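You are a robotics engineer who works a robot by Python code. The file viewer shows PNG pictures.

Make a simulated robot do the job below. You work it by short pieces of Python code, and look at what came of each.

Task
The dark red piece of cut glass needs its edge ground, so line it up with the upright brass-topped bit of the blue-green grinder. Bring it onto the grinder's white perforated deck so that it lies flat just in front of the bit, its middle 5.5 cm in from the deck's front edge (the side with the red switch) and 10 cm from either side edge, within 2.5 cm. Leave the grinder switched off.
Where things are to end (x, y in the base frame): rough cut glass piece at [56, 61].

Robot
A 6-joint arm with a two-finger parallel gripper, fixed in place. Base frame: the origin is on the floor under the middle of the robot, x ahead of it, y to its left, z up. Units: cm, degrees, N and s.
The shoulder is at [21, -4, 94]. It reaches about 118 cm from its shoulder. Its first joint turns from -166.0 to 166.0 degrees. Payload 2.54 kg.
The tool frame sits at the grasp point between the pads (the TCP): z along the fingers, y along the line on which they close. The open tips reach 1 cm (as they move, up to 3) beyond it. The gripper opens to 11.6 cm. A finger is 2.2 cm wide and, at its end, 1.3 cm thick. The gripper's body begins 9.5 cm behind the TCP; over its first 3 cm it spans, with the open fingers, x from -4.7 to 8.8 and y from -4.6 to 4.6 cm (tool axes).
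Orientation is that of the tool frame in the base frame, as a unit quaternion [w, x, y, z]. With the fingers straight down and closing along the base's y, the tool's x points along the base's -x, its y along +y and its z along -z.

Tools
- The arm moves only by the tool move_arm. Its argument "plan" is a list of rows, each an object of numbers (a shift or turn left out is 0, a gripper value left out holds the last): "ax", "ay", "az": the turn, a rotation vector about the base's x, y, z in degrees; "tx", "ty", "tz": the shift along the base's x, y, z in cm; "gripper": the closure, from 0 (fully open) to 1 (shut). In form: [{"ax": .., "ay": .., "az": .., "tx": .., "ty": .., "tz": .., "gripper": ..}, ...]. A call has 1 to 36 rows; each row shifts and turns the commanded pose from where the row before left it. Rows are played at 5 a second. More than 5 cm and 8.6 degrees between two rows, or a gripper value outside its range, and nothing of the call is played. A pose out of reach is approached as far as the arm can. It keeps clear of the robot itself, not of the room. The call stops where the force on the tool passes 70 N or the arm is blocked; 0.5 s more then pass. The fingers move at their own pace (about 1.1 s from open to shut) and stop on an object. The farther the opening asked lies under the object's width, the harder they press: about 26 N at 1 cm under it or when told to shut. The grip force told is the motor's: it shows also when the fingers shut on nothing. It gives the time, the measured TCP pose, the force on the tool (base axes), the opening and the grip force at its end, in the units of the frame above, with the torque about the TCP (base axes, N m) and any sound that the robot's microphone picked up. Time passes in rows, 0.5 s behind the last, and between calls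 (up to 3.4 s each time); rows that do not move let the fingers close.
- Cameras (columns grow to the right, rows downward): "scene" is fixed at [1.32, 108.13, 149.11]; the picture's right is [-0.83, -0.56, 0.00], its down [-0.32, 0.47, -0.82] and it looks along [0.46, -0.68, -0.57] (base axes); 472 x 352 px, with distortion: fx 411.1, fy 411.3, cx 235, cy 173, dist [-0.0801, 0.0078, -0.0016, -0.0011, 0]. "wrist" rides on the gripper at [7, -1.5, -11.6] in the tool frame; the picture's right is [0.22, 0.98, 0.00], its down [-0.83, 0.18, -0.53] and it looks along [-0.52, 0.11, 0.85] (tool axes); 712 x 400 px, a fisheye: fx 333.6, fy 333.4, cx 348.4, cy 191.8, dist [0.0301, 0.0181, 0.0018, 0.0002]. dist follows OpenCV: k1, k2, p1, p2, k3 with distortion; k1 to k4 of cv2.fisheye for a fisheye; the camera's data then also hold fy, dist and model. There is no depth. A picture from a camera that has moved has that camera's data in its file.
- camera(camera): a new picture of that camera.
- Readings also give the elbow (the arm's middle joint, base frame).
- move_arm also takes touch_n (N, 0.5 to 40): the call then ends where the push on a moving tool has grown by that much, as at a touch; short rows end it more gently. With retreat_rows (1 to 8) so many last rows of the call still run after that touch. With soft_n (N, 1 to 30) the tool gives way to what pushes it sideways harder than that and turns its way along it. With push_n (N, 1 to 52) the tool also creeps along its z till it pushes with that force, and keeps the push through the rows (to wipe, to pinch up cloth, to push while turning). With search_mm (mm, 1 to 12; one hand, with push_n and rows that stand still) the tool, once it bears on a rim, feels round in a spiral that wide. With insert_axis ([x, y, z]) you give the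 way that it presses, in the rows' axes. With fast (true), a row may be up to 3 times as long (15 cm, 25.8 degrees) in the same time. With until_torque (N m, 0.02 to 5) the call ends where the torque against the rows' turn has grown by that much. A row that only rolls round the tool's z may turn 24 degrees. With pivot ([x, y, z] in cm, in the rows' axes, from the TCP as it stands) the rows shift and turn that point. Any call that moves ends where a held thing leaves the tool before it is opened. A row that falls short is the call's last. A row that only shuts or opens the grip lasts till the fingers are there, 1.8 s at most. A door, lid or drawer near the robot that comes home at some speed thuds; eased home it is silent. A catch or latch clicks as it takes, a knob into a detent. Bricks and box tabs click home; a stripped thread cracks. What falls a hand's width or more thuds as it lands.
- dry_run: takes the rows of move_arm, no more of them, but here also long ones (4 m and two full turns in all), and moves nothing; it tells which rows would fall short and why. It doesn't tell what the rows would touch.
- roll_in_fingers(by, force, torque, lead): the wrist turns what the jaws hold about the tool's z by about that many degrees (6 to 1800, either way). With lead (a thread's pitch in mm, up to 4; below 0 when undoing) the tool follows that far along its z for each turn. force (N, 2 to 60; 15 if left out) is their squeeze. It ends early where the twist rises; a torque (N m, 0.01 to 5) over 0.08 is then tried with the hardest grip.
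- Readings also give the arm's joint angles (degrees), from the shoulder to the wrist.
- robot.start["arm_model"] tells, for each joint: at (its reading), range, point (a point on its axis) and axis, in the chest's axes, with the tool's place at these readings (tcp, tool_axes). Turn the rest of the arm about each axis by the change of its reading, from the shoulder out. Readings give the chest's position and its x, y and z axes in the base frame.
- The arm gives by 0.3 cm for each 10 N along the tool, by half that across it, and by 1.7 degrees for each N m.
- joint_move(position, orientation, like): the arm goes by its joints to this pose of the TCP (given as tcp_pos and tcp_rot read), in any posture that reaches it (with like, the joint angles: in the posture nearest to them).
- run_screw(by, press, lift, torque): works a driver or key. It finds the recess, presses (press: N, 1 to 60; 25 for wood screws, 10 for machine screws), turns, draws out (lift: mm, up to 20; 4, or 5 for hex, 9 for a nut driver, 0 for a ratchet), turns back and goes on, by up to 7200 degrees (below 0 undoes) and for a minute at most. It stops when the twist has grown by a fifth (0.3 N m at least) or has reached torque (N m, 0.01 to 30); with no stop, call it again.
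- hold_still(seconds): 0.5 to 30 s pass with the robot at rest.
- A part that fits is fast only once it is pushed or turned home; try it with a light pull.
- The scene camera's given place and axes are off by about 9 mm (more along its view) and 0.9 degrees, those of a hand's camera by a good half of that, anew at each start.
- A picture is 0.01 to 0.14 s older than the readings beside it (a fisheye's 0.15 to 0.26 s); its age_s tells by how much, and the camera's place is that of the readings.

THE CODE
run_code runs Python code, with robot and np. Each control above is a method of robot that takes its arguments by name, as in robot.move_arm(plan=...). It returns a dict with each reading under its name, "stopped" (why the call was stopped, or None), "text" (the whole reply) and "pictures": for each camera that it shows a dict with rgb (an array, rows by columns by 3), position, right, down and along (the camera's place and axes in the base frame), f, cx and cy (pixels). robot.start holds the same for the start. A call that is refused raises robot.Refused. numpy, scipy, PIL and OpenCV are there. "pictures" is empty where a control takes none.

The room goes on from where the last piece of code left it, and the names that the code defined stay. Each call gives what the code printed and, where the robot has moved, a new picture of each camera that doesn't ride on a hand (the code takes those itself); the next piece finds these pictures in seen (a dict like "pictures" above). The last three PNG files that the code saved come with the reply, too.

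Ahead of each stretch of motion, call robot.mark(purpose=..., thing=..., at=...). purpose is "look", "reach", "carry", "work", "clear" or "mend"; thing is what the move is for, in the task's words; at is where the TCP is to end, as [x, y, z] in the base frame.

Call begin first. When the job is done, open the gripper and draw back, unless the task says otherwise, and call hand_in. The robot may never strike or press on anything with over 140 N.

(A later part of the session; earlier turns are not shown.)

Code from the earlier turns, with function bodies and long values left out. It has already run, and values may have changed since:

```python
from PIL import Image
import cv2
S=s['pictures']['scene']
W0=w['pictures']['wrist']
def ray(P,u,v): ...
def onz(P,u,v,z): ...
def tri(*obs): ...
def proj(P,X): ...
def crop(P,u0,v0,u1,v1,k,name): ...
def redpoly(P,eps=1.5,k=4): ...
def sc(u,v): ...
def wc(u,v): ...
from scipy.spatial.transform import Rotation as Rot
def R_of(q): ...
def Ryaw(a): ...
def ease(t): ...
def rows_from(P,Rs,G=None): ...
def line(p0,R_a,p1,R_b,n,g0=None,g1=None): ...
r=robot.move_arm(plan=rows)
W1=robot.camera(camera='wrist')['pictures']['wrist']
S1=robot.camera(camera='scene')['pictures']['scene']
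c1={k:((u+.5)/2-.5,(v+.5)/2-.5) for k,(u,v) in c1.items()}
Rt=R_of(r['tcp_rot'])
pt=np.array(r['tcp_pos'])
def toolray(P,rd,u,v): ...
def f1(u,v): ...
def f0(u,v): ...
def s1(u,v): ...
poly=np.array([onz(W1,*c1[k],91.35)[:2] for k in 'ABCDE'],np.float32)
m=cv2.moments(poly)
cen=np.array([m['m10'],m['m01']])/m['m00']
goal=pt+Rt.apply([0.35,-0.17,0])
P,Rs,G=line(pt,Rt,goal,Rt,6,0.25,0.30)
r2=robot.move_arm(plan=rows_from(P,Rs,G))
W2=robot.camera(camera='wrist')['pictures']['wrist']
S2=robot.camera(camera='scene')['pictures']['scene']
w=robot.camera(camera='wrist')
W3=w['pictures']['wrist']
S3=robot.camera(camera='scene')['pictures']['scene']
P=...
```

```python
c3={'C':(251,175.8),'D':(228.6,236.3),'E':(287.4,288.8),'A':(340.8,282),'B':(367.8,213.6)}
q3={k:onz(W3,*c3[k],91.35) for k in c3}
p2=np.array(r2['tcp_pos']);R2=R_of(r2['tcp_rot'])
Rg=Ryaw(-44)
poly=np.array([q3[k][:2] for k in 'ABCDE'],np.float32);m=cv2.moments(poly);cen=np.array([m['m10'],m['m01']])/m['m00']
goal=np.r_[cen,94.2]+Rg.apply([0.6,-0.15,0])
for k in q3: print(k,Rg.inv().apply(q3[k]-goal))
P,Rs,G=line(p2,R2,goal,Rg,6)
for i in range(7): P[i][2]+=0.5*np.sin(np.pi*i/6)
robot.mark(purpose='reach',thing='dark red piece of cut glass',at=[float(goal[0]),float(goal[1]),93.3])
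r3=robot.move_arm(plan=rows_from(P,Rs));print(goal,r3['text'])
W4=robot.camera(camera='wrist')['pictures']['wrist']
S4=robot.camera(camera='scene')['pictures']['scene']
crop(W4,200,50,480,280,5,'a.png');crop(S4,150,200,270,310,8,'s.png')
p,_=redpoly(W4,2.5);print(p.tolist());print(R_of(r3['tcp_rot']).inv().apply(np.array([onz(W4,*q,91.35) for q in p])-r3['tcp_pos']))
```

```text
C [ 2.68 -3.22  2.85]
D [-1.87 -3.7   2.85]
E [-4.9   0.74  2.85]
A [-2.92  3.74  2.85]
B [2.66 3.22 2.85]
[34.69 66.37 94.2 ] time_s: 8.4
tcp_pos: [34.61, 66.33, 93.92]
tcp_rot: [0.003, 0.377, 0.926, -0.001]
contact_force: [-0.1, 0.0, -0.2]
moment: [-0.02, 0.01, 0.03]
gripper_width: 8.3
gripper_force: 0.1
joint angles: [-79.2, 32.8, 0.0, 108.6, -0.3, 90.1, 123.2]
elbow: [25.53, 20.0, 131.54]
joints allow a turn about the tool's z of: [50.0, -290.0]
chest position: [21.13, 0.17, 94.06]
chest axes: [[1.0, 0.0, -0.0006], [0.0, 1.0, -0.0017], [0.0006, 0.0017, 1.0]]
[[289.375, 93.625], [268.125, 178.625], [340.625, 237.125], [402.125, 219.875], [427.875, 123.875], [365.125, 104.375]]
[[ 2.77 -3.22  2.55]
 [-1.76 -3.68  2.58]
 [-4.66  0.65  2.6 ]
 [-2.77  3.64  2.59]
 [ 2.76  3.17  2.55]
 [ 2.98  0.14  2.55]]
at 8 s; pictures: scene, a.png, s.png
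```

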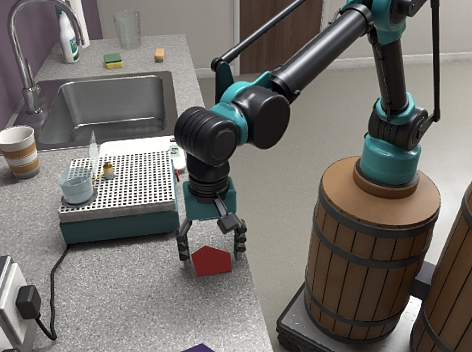

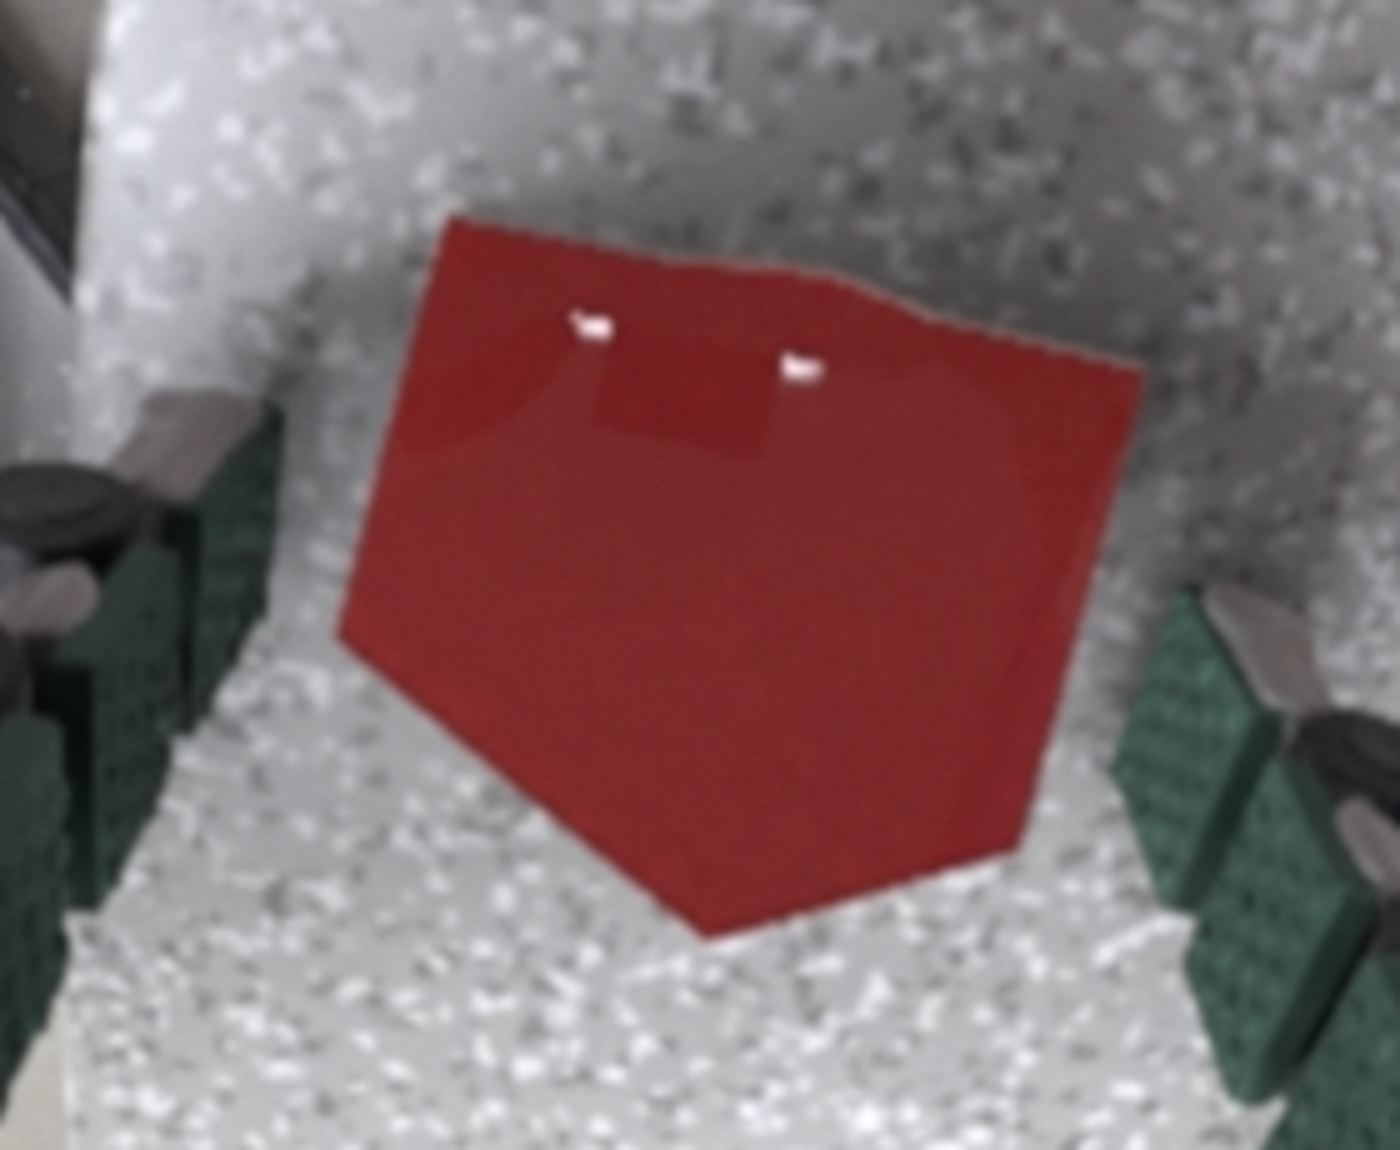

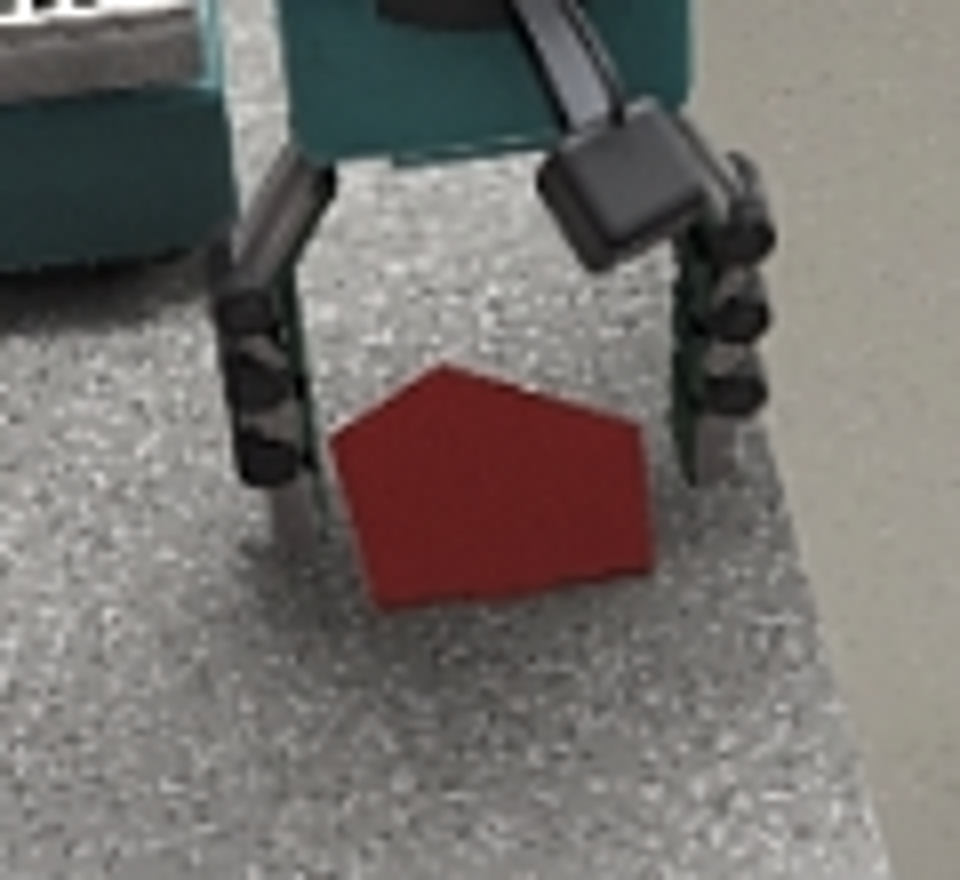

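```python
robot.mark(purpose='reach',thing='dark red piece of cut glass',at=[34.6,66.3,93.1])
r4=robot.move_arm(plan=[dict(tz=-0.15)]*3+[dict(tz=-0.1)]*10,touch_n=2.5);print(r4['text'])
W5=robot.camera(camera='wrist')['pictures']['wrist']
S5=robot.camera(camera='scene')['pictures']['scene']
crop(W5,200,50,480,280,4,'a.png');crop(S5,150,200,270,310,8,'s.png')
```

```text
time_s: 10.7
tcp_pos: [34.69, 66.35, 93.4]
tcp_rot: [0.002, 0.377, 0.926, -0.001]
contact_force: [-0.5, 0.3, 2.4]
moment: [0.12, -0.02, 0.0]
gripper_width: 7.97
gripper_force: 0.8
joint angles: [-79.1, 33.0, 0.0, 109.5, -0.2, 90.1, 123.1]
elbow: [25.67, 19.6, 131.38]
joints allow a turn about the tool's z of: [50.0, -290.0]
chest position: [21.13, 0.15, 94.06]
chest axes: [[1.0, 0.0, -0.0005], [0.0, 1.0, -0.0016], [0.0005, 0.0016, 1.0]]
stopped in row 9: the force on the tool changed by as much as was asked; the commanded pose now lies on the row's line, as far along as the tool got
at 11 s; pictures: scene, a.png, s.png
```

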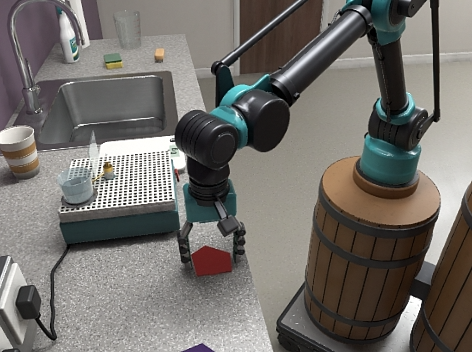

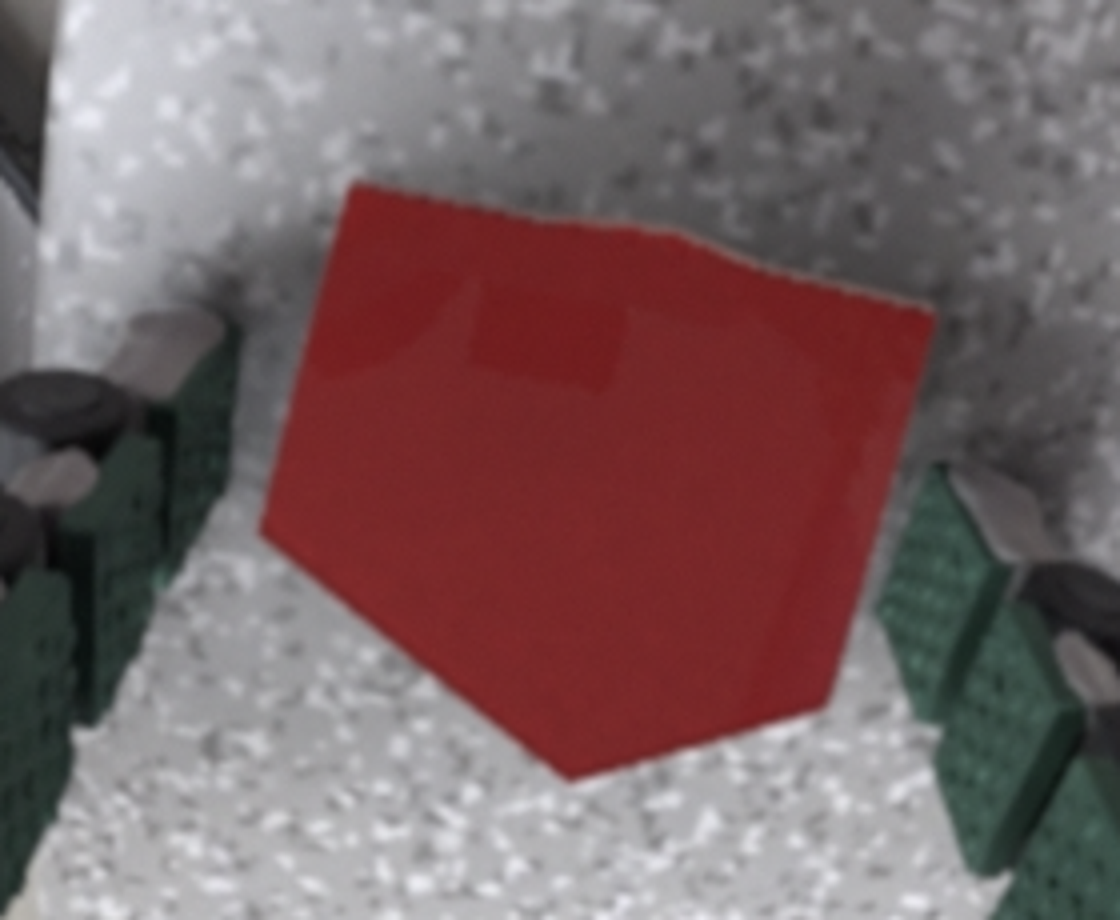

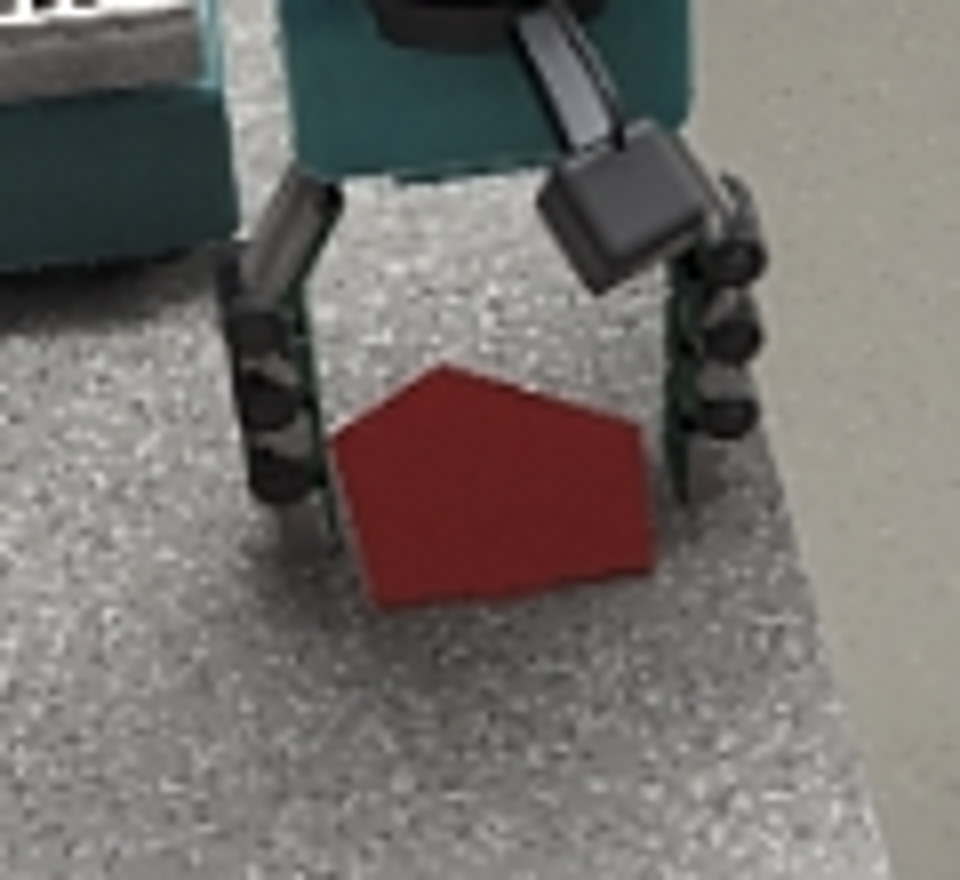

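```python
robot.mark(purpose='reach',thing='dark red piece of cut glass',at=[34.7,66.35,93.6])
r5=robot.move_arm(plan=[dict(gripper=0.34),dict(gripper=0.38,tz=0.05),dict(gripper=0.415,tz=0.07),dict(gripper=0.45,tz=0.04),{},{}]);print(r5['text'])
W6=robot.camera(camera='wrist')['pictures']['wrist']
S6=robot.camera(camera='scene')['pictures']['scene']
crop(W6,200,50,480,280,4,'a.png');crop(S6,150,200,270,310,8,'s.png')
p,_=redpoly(W6,2.5);print(p.tolist())
```

```text
time_s: 12.6
tcp_pos: [34.73, 66.15, 93.54]
tcp_rot: [0.001, 0.375, 0.927, 0.0]
contact_force: [0.4, -0.7, 4.7]
mean force: [0.51, -0.52, 5.54]
moment: [0.02, -0.01, -0.03]
gripper_width: 7.32
gripper_force: 24.0
joint angles: [-79.0, 32.9, 0.0, 109.4, -0.1, 90.0, 123.1]
elbow: [25.7, 19.7, 131.13]
joints allow a turn about the tool's z of: [50.0, -290.0]
chest position: [21.13, 0.13, 94.06]
chest axes: [[1.0, 0.0, -0.0005], [0.0, 1.0, -0.0014], [0.0005, 0.0014, 1.0]]
[[286.375, 92.125], [264.125, 180.125], [339.375, 240.875], [403.625, 222.875], [429.875, 123.625], [386.625, 113.125], [362.625, 103.125]]
at 13 s; pictures: scene, a.png, s.png
```

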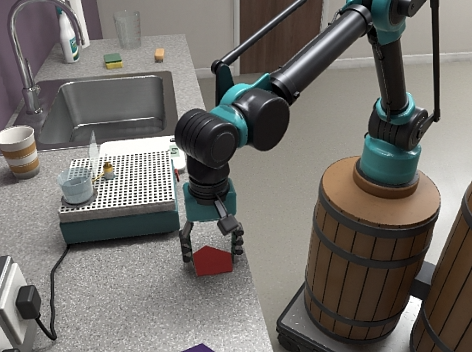

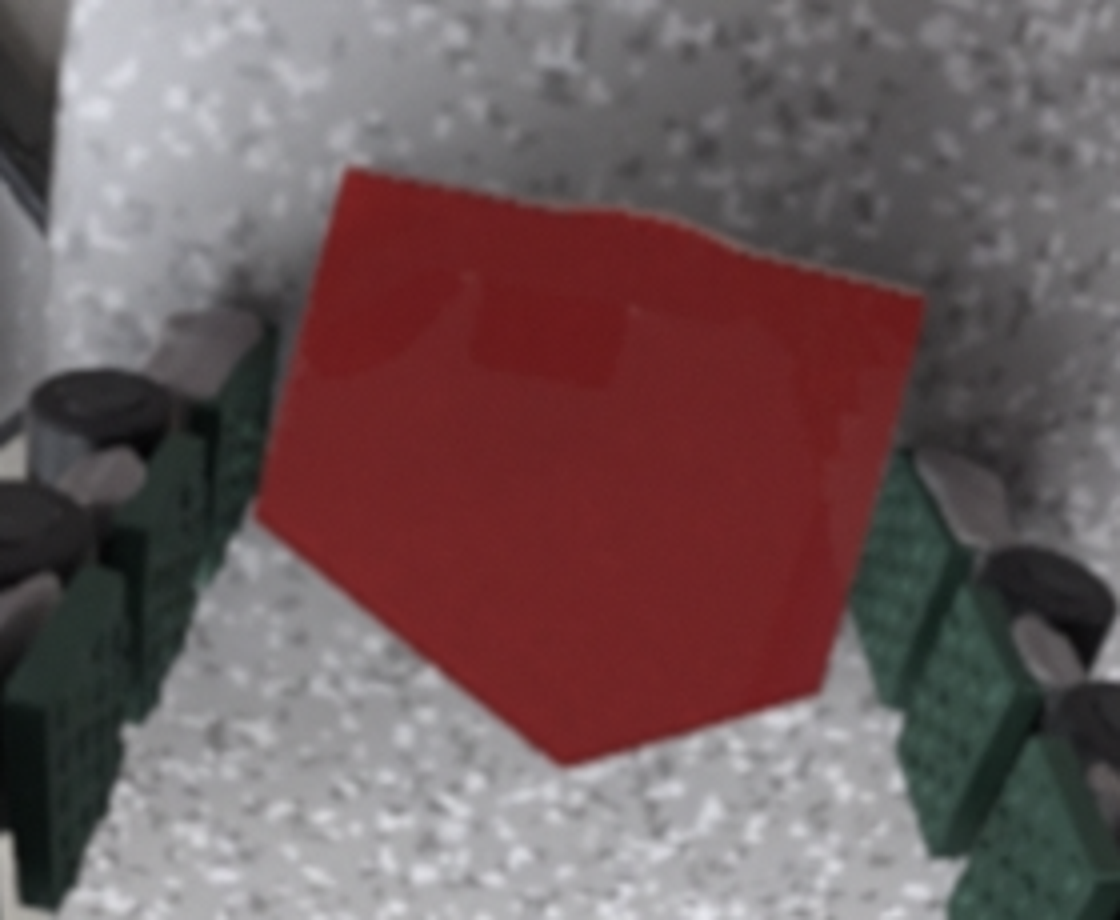

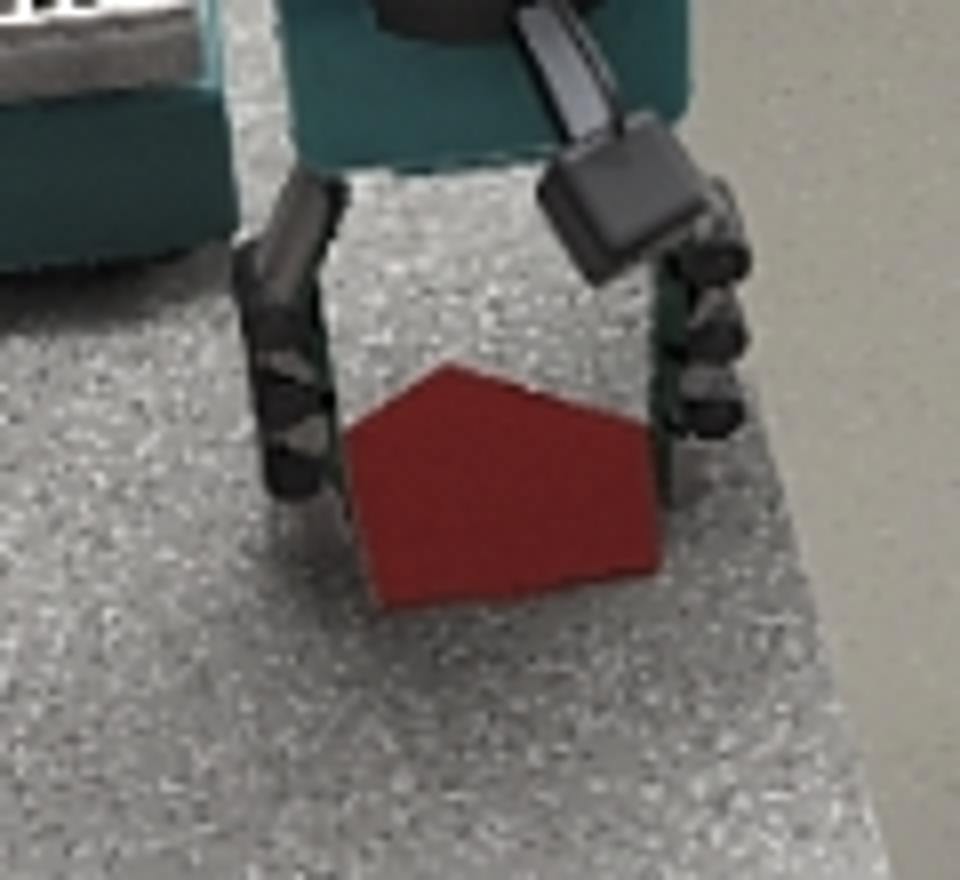

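```python
robot.mark(purpose='carry',thing='dark red piece of cut glass',at=[55.5,60.9,102.3])
r6=robot.move_arm(plan=[dict(tz=z) for z in (0.2,0.4,0.7,0.7,0.4)]);print(r6['text'])
W7=robot.camera(camera='wrist')['pictures']['wrist']
S7=robot.camera(camera='scene')['pictures']['scene']
Image.fromarray(W7['rgb']).resize((712*2,800),Image.LANCZOS).save('w.png');crop(S7,150,200,270,310,8,'s.png')
p,_=redpoly(W7,2.5);print(p.tolist())
```

```text
time_s: 13.9
tcp_pos: [34.58, 66.17, 95.95]
tcp_rot: [0.001, 0.375, 0.927, -0.001]
contact_force: [-0.9, 0.4, -0.4]
moment: [-0.01, 0.01, 0.01]
gripper_width: 7.32
gripper_force: 23.9
joint angles: [-79.1, 31.9, 0.0, 106.4, -0.1, 90.0, 123.1]
elbow: [25.6, 19.15, 132.05]
joints allow a turn about the tool's z of: [50.0, -290.0]
chest position: [21.13, 0.16, 94.06]
chest axes: [[1.0, 0.0, -0.0005], [0.0, 1.0, -0.0017], [0.0005, 0.0017, 1.0]]
[[286.125, 92.125], [263.875, 179.625], [339.375, 240.875], [403.875, 222.625], [429.875, 123.375], [363.125, 103.125]]
at 14 s; pictures: scene, w.png, s.png
```

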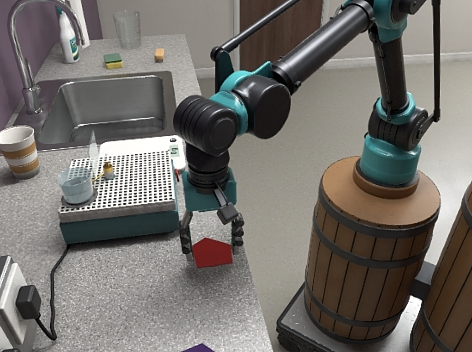

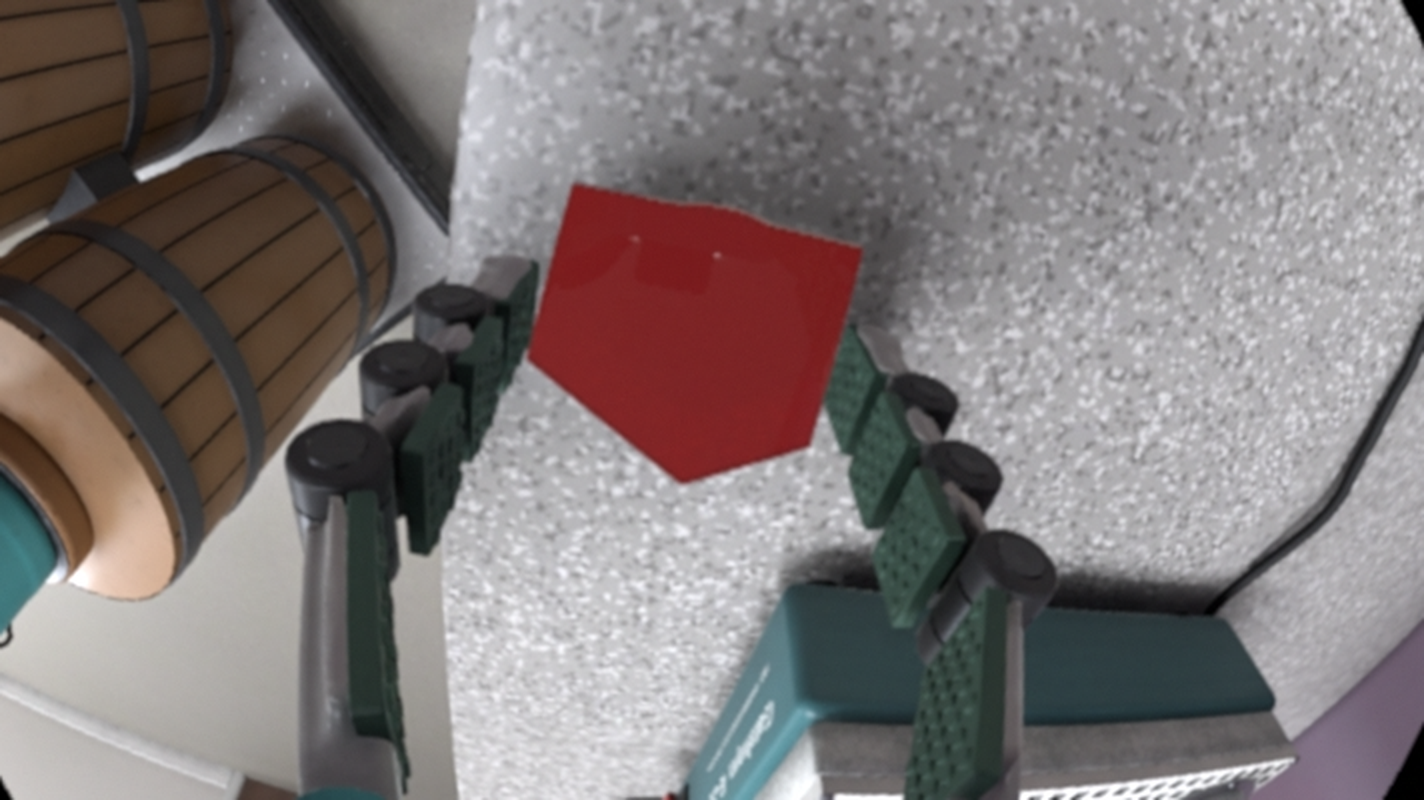

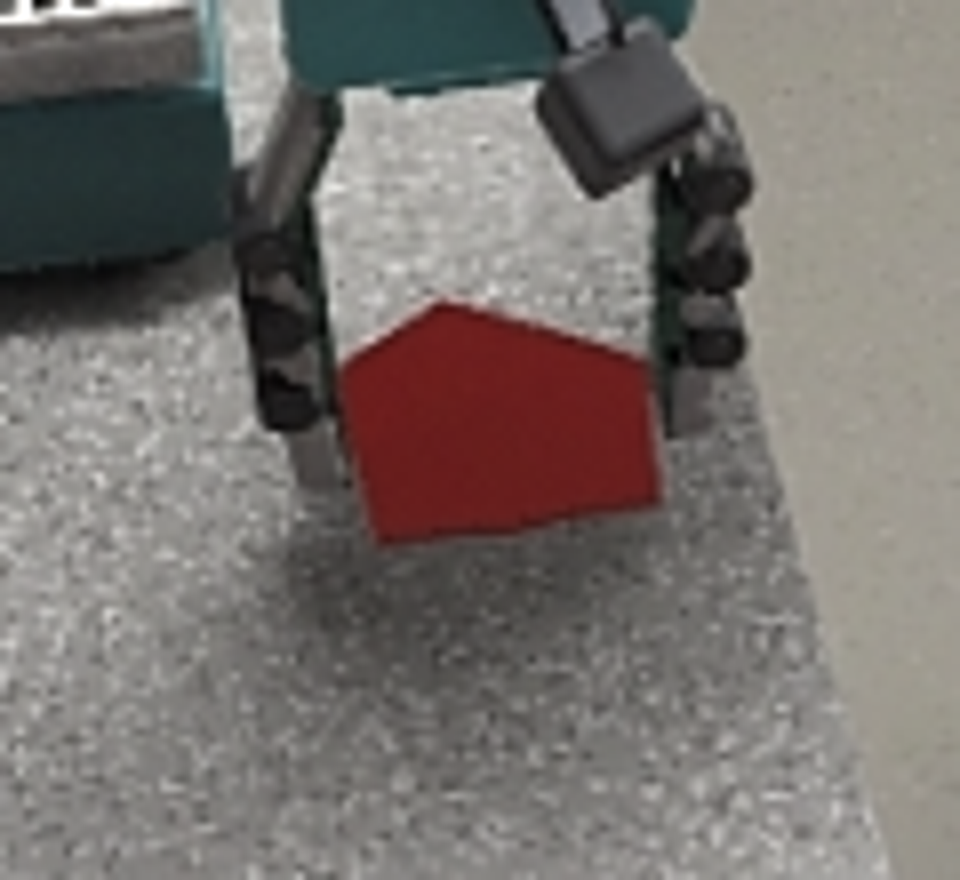

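```python
F=np.array([52.0,57.55]);nd=np.array([1,1])/2**.5;lt=np.array([-1,1])/2**.5
def dk(X): return np.array([(X[:2]-F)@nd,(X[:2]-F)@lt,X[2]-99.9])
for z in (102,104,106,108,110,112,114):
    print(z,[dk(onz(S,*sc(*p),z)) for p in [(372,140),(338,285),(412,300),(385,455)]])
x,e=tri((S,*sc(338,285)),(W0,*wc(360,1030)));print(dk(x),e)
x,e=tri((S,*sc(385,455)),(W0,*wc(360,1030)));print(dk(x),e)
crop(S,70,120,130,200,14,'a.png');crop(W0,540,300,630,390,10,'b.png')
```

```text
102 [array([ 17.31, -18.43,   2.1 ]), array([17.48, -8.98,  2.1 ]), array([15.09, -7.62,  2.1 ]), array([15.16,  0.84,  2.1 ])]
104 [array([ 16.57, -14.61,   4.1 ]), array([16.73, -5.56,  4.1 ]), array([14.44, -4.26,  4.1 ]), array([14.52,  3.84,  4.1 ])]
106 [array([ 15.84, -10.79,   6.1 ]), array([15.99, -2.14,  6.1 ]), array([13.8 , -0.89,  6.1 ]), array([13.87,  6.85,  6.1 ])]
108 [array([15.1 , -6.97,  8.1 ]), array([15.24,  1.29,  8.1 ]), array([13.16,  2.47,  8.1 ]), array([13.22,  9.85,  8.1 ])]
110 [array([14.36, -3.14, 10.1 ]), array([14.5 ,  4.71, 10.1 ]), array([12.51,  5.83, 10.1 ]), array([12.58, 12.85, 10.1 ])]
112 [array([13.62,  0.68, 12.1 ]), array([13.75,  8.13, 12.1 ]), array([11.87,  9.2 , 12.1 ]), array([11.93, 15.86, 12.1 ])]
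114 [array([12.88,  4.5 , 14.1 ]), array([13.01, 11.55, 14.1 ]), array([11.22, 12.56, 14.1 ]), array([11.28, 18.86, 14.1 ])]
[15.55 -0.08  7.34] [0.04, 0.04]
[15.71  1.19  5.05] [2.43, 2.43]
at 14 s; pictures: a.png, b.png
```

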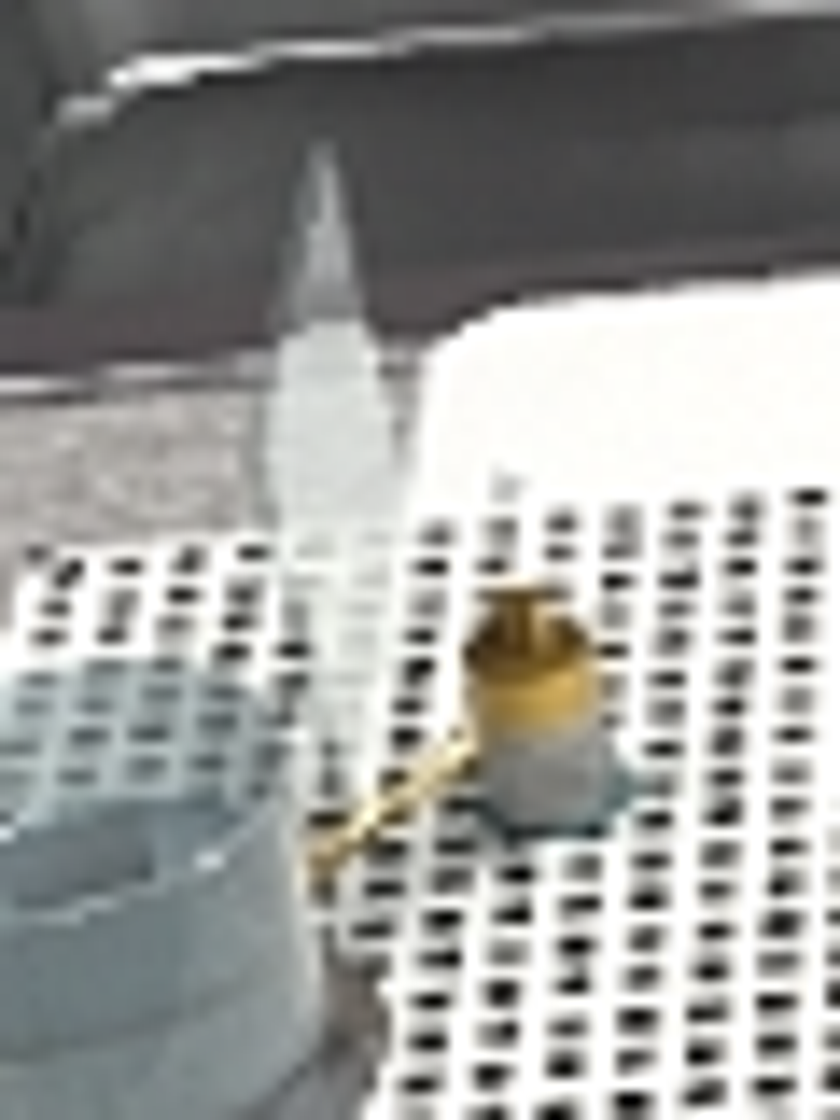

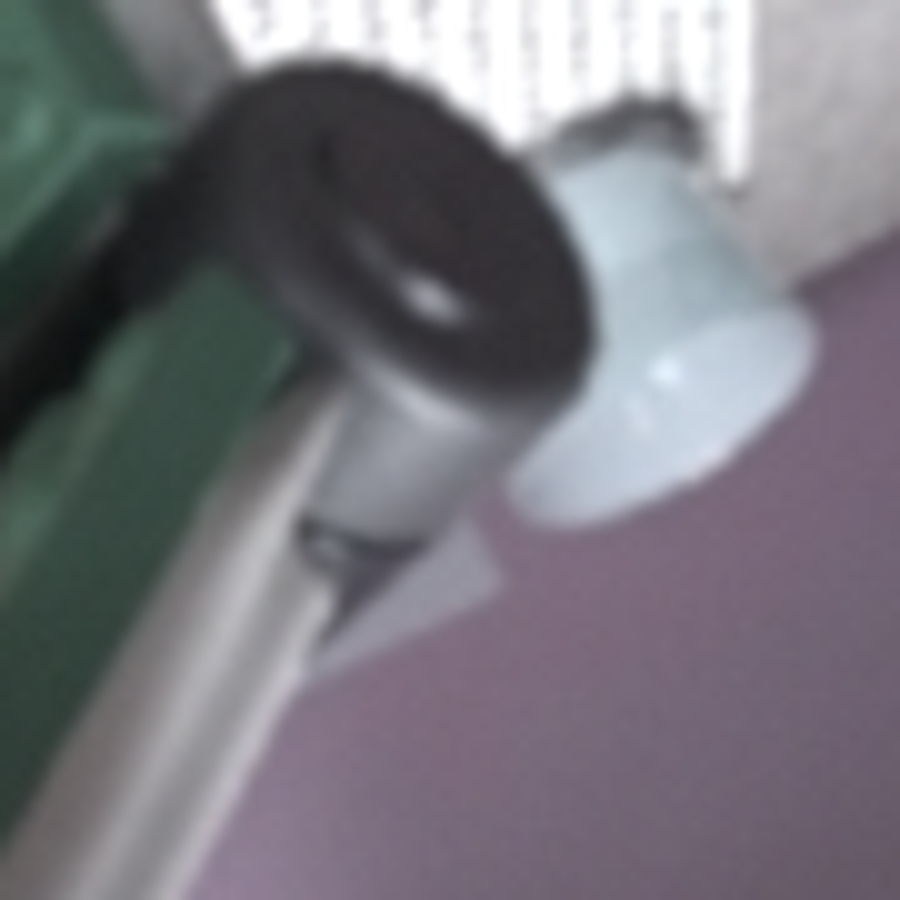

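```python
p6=np.array(r6['tcp_pos']);R6=R_of(r6['tcp_rot'])
# glass outline in the tool frame (from the picture at the grasp)
_,cont=redpoly(W6);R5=R_of(r5['tcp_rot'])
out=R5.inv().apply(np.array([onz(W6,*q,91.4) for q in cont[::8]])-r5['tcp_pos'])
m=cv2.moments(out[:,:2].astype(np.float32));ct=np.array([m['m10']/m['m00'],m['m01']/m['m00'],0]);print(ct,out.min(0),out.max(0))
Rp=Ryaw(45);tgt=np.array([55.9,61.3,104.6])-Rp.apply(ct)
n=24;t=np.linspace(0,1,n+1);rv=(Rp*R6.inv()).as_rotvec()
P=[];Rs=[]
for x in t:
    s=ease(np.clip((x-0.18)/0.78,0,1));p=p6+(tgt-p6)*s
    p[2]=p6[2]+(106.8-p6[2])*ease(np.clip(x/0.42,0,1))-(106.8-tgt[2])*ease(np.clip((x-0.6)/0.4,0,1))
    P.append(p);Rs.append(Rot.from_rotvec(rv*ease(np.clip(x/0.96,0,1)))*R6)
for p,R in zip(P,Rs):
    o=np.array([dk(q) for q in R.apply(np.vstack([out,[[0,6,2.4],[0,-6,2.4]]]))+p]);print(o.min(0),o.max(0)[0].round(1))
rows=rows_from(P,Rs);print(robot.dry_run(plan=rows)['text'])
```

```text
[-0.14  0.06  0.  ] [-4.33 -3.78  2.13] [3.23 3.59 2.15]
[-12.22  14.08  -6.36] -0.2
[-12.22  14.09  -6.06] -0.2
[-12.22  14.11  -5.24] -0.2
[-12.2   14.14  -4.05] -0.2
[-12.17  14.2   -2.59] -0.3
[-12.05  14.21  -1.  ] -0.3
[-11.73  13.98   0.6 ] -0.2
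[-11.2   13.53   2.07] 0.0
[-10.47  12.88   3.3 ] 0.3
[-9.56 12.08  4.15] 0.7
[-8.5  10.73  4.49] 1.1
[-7.3   8.95  4.49] 1.6
[-6.42  7.12  4.49] 2.2
[-5.47  5.28  4.49] 3.0
[-4.45  3.47  4.49] 3.9
[-3.41  1.73  4.47] 5.0
[-2.37  0.09  4.33] 5.9
[-1.36 -1.41  4.1 ] 6.8
[-0.42 -2.74  3.8 ] 7.6
[ 0.42 -3.9   3.47] 8.3
[ 1.13 -4.84  3.13] 8.8
[ 1.67 -5.55  2.81] 9.2
[ 1.94 -6.    2.55] 9.5
[ 2.05 -6.17  2.37] 9.6
[ 2.05 -6.17  2.3 ] 9.6
every row is in reach
at 14 s; pictures: scene
```

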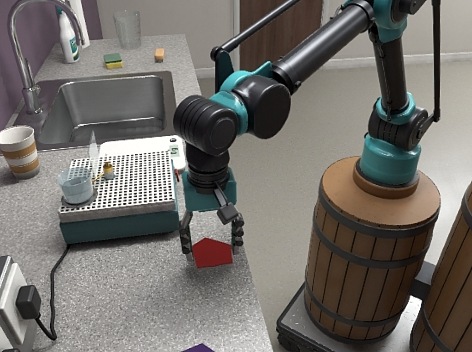

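```python
robot.mark(purpose='carry',thing='dark red piece of cut glass',at=[float(tgt[0]),float(tgt[1]),102.3])
r7=robot.move_arm(plan=rows);print(r7['text'])
W8=robot.camera(camera='wrist')['pictures']['wrist']
S8=robot.camera(camera='scene')['pictures']['scene']
Image.fromarray(W8['rgb']).resize((712*2,800),Image.LANCZOS).save('w.png');crop(S8,40,100,210,260,6,'s.png')
p,_=redpoly(W8,2.5);print(p.tolist())
```

```text
time_s: 18.9
tcp_pos: [56.02, 61.25, 104.52]
tcp_rot: [-0.001, -0.384, 0.923, 0.0]
contact_force: [0.9, -0.1, -0.4]
moment: [0.01, 0.06, 0.0]
gripper_width: 7.32
gripper_force: 23.7
joint angles: [-61.8, 33.3, 0.0, 92.8, 0.1, 89.9, 16.6]
elbow: [32.86, 17.83, 131.47]
joints allow a turn about the tool's z of: [150.0, -190.0]
chest position: [21.15, 0.15, 94.05]
chest axes: [[1.0, 0.0, -0.0007], [0.0, 1.0, -0.0016], [0.0007, 0.0016, 1.0]]
[[286.125, 92.125], [263.375, 178.875], [340.875, 241.625], [403.875, 223.125], [430.875, 124.375], [363.375, 103.625]]
at 19 s; pictures: scene, w.png, s.png
```

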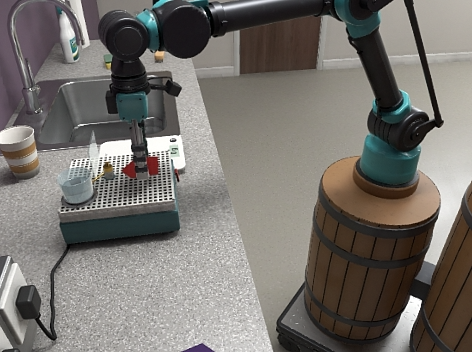

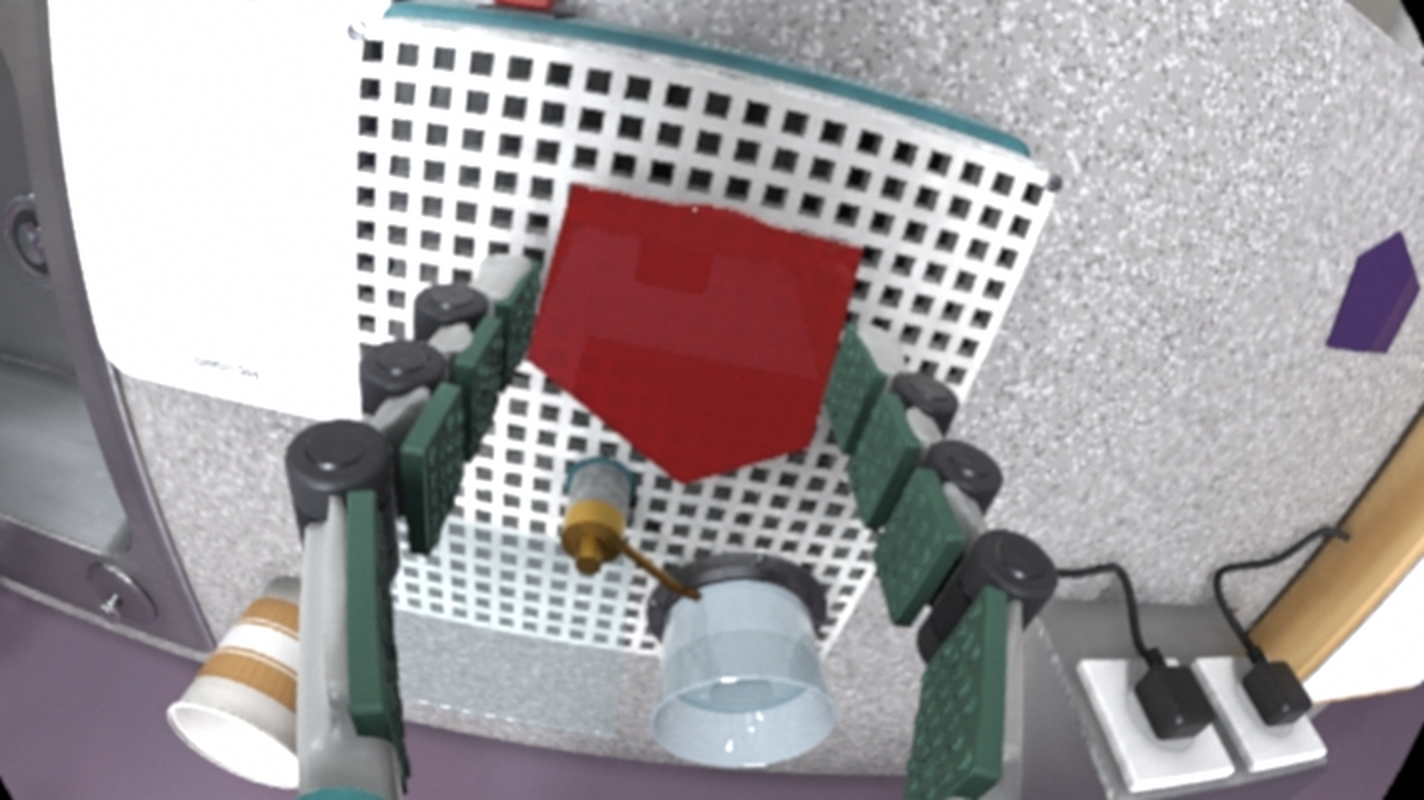

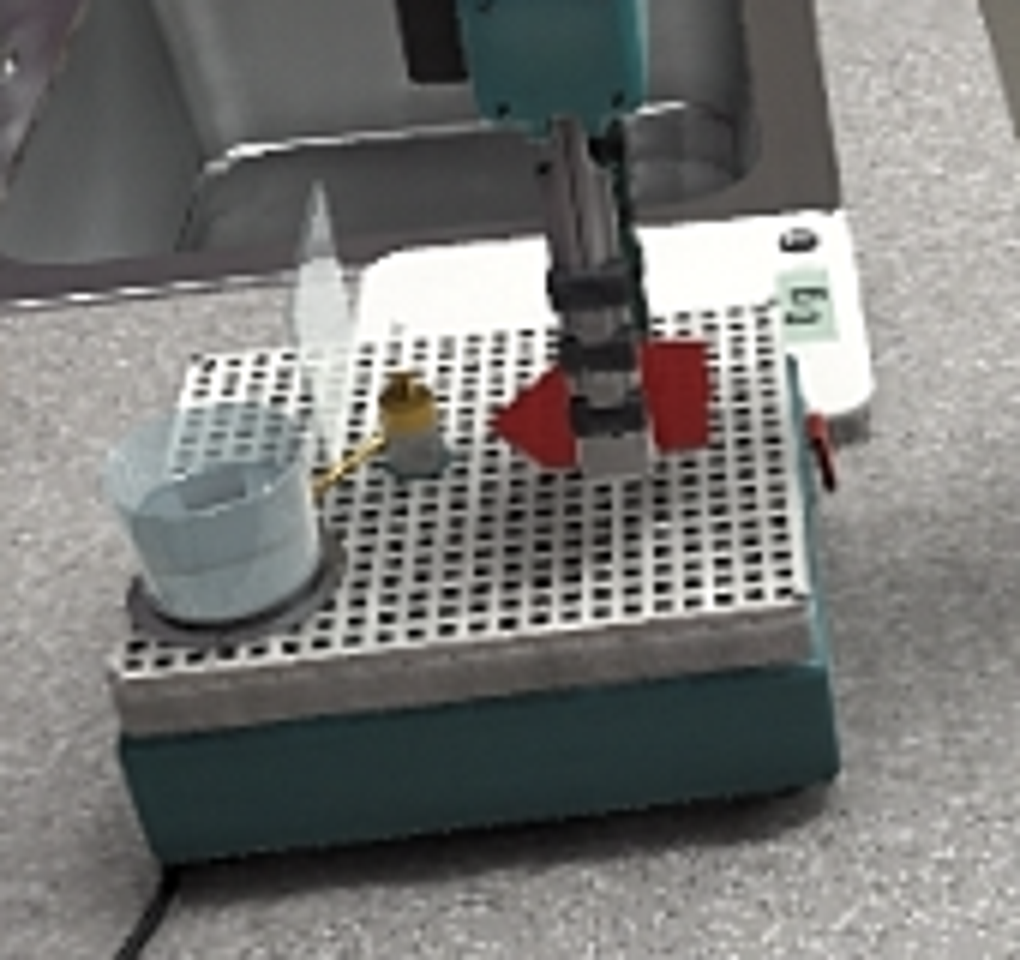

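```python
def h(u,v): return ((u+.5)/2-.5,(v+.5)/2-.5)
print(tri((S,*sc(940,632)),(W0,*wc(458,615)),(W8,*h(1060,180))))
print(tri((S,*sc(905,280)),(W8,*h(352,28))))
print(tri((S,*sc(484,468)),(W8,*h(601,484))))
a=onz(W8,*h(1062,178),99.85);b=onz(W8,*h(350,26),99.85);c=onz(W8,*h(601,484),99.85)
mid=(a+b)/2;e=(a-b)/np.linalg.norm(a-b);nn=np.array([e[1],-e[0],0])
g=np.array(r7['tcp_pos'])+R_of(r7['tcp_rot']).apply(ct)
print(a,b,np.linalg.norm(a-b),nn,'target',mid+5.5*nn,'bit',(c-mid)@nn,(c-mid)@e,'glass',g,(g-mid)@nn,(g-mid)@e)
```

```text
(array([45.84, 63.86, 99.7 ]), [0.12, 0.2, 0.2])
(array([59.34, 50.39, 99.41]), [0.21, 0.21])
(array([62.42, 65.55, 99.56]), [0.1, 0.1])
[46.01 63.63 99.85] [59.32 50.57 99.85] 18.649086426815433 [0.7  0.71 0.  ] target [56.52 61.02 99.85] bit 12.745583615419747 -1.0731713364949051 glass [ 56.07  61.39 104.52] 5.449020628887897 0.5754800769052727
at 19 s; pictures: none, as the robot has not moved
```

```python
robot.mark(purpose='carry',thing='dark red piece of cut glass',at=[56.3,60.85,102.1])
rows=[dict(tz=-0.45,tx=0.1,ty=-0.13)]*3+[dict(tz=-0.3),dict(tz=-0.2)]+[dict(tz=-0.12)]*12
r8=robot.move_arm(plan=rows,touch_n=2.5);print(r8['text'])
W9=robot.camera(camera='wrist')['pictures']['wrist']
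S9=robot.camera(camera='scene')['pictures']['scene']
Image.fromarray(W9['rgb']).resize((712*2,800),Image.LANCZOS).save('w.png');crop(S9,40,100,210,260,6,'s.png')
p,_=redpoly(W9,2.5);print(p.tolist())
```

```text
time_s: 21.6
tcp_pos: [56.23, 60.94, 102.23]
tcp_rot: [-0.001, -0.384, 0.923, 0.0]
contact_force: [0.0, 0.3, -0.1]
moment: [-0.01, -0.03, 0.04]
gripper_width: 7.32
gripper_force: 23.7
joint angles: [-61.5, 33.3, 0.0, 96.3, 0.1, 89.9, 16.4]
elbow: [32.5, 17.37, 131.02]
joints allow a turn about the tool's z of: [150.0, -180.0]
chest position: [21.15, 0.15, 94.06]
chest axes: [[1.0, 0.0, -0.0007], [0.0, 1.0, -0.0016], [0.0007, 0.0016, 1.0]]
stopped in row 11: the force on the tool changed by as much as was asked; the commanded pose now lies on the row's line, as far along as the tool got
[[286.375, 92.125], [264.125, 180.875], [340.625, 241.875], [403.875, 223.875], [429.625, 123.625], [362.625, 103.375]]
at 22 s; pictures: scene, w.png, s.png
```

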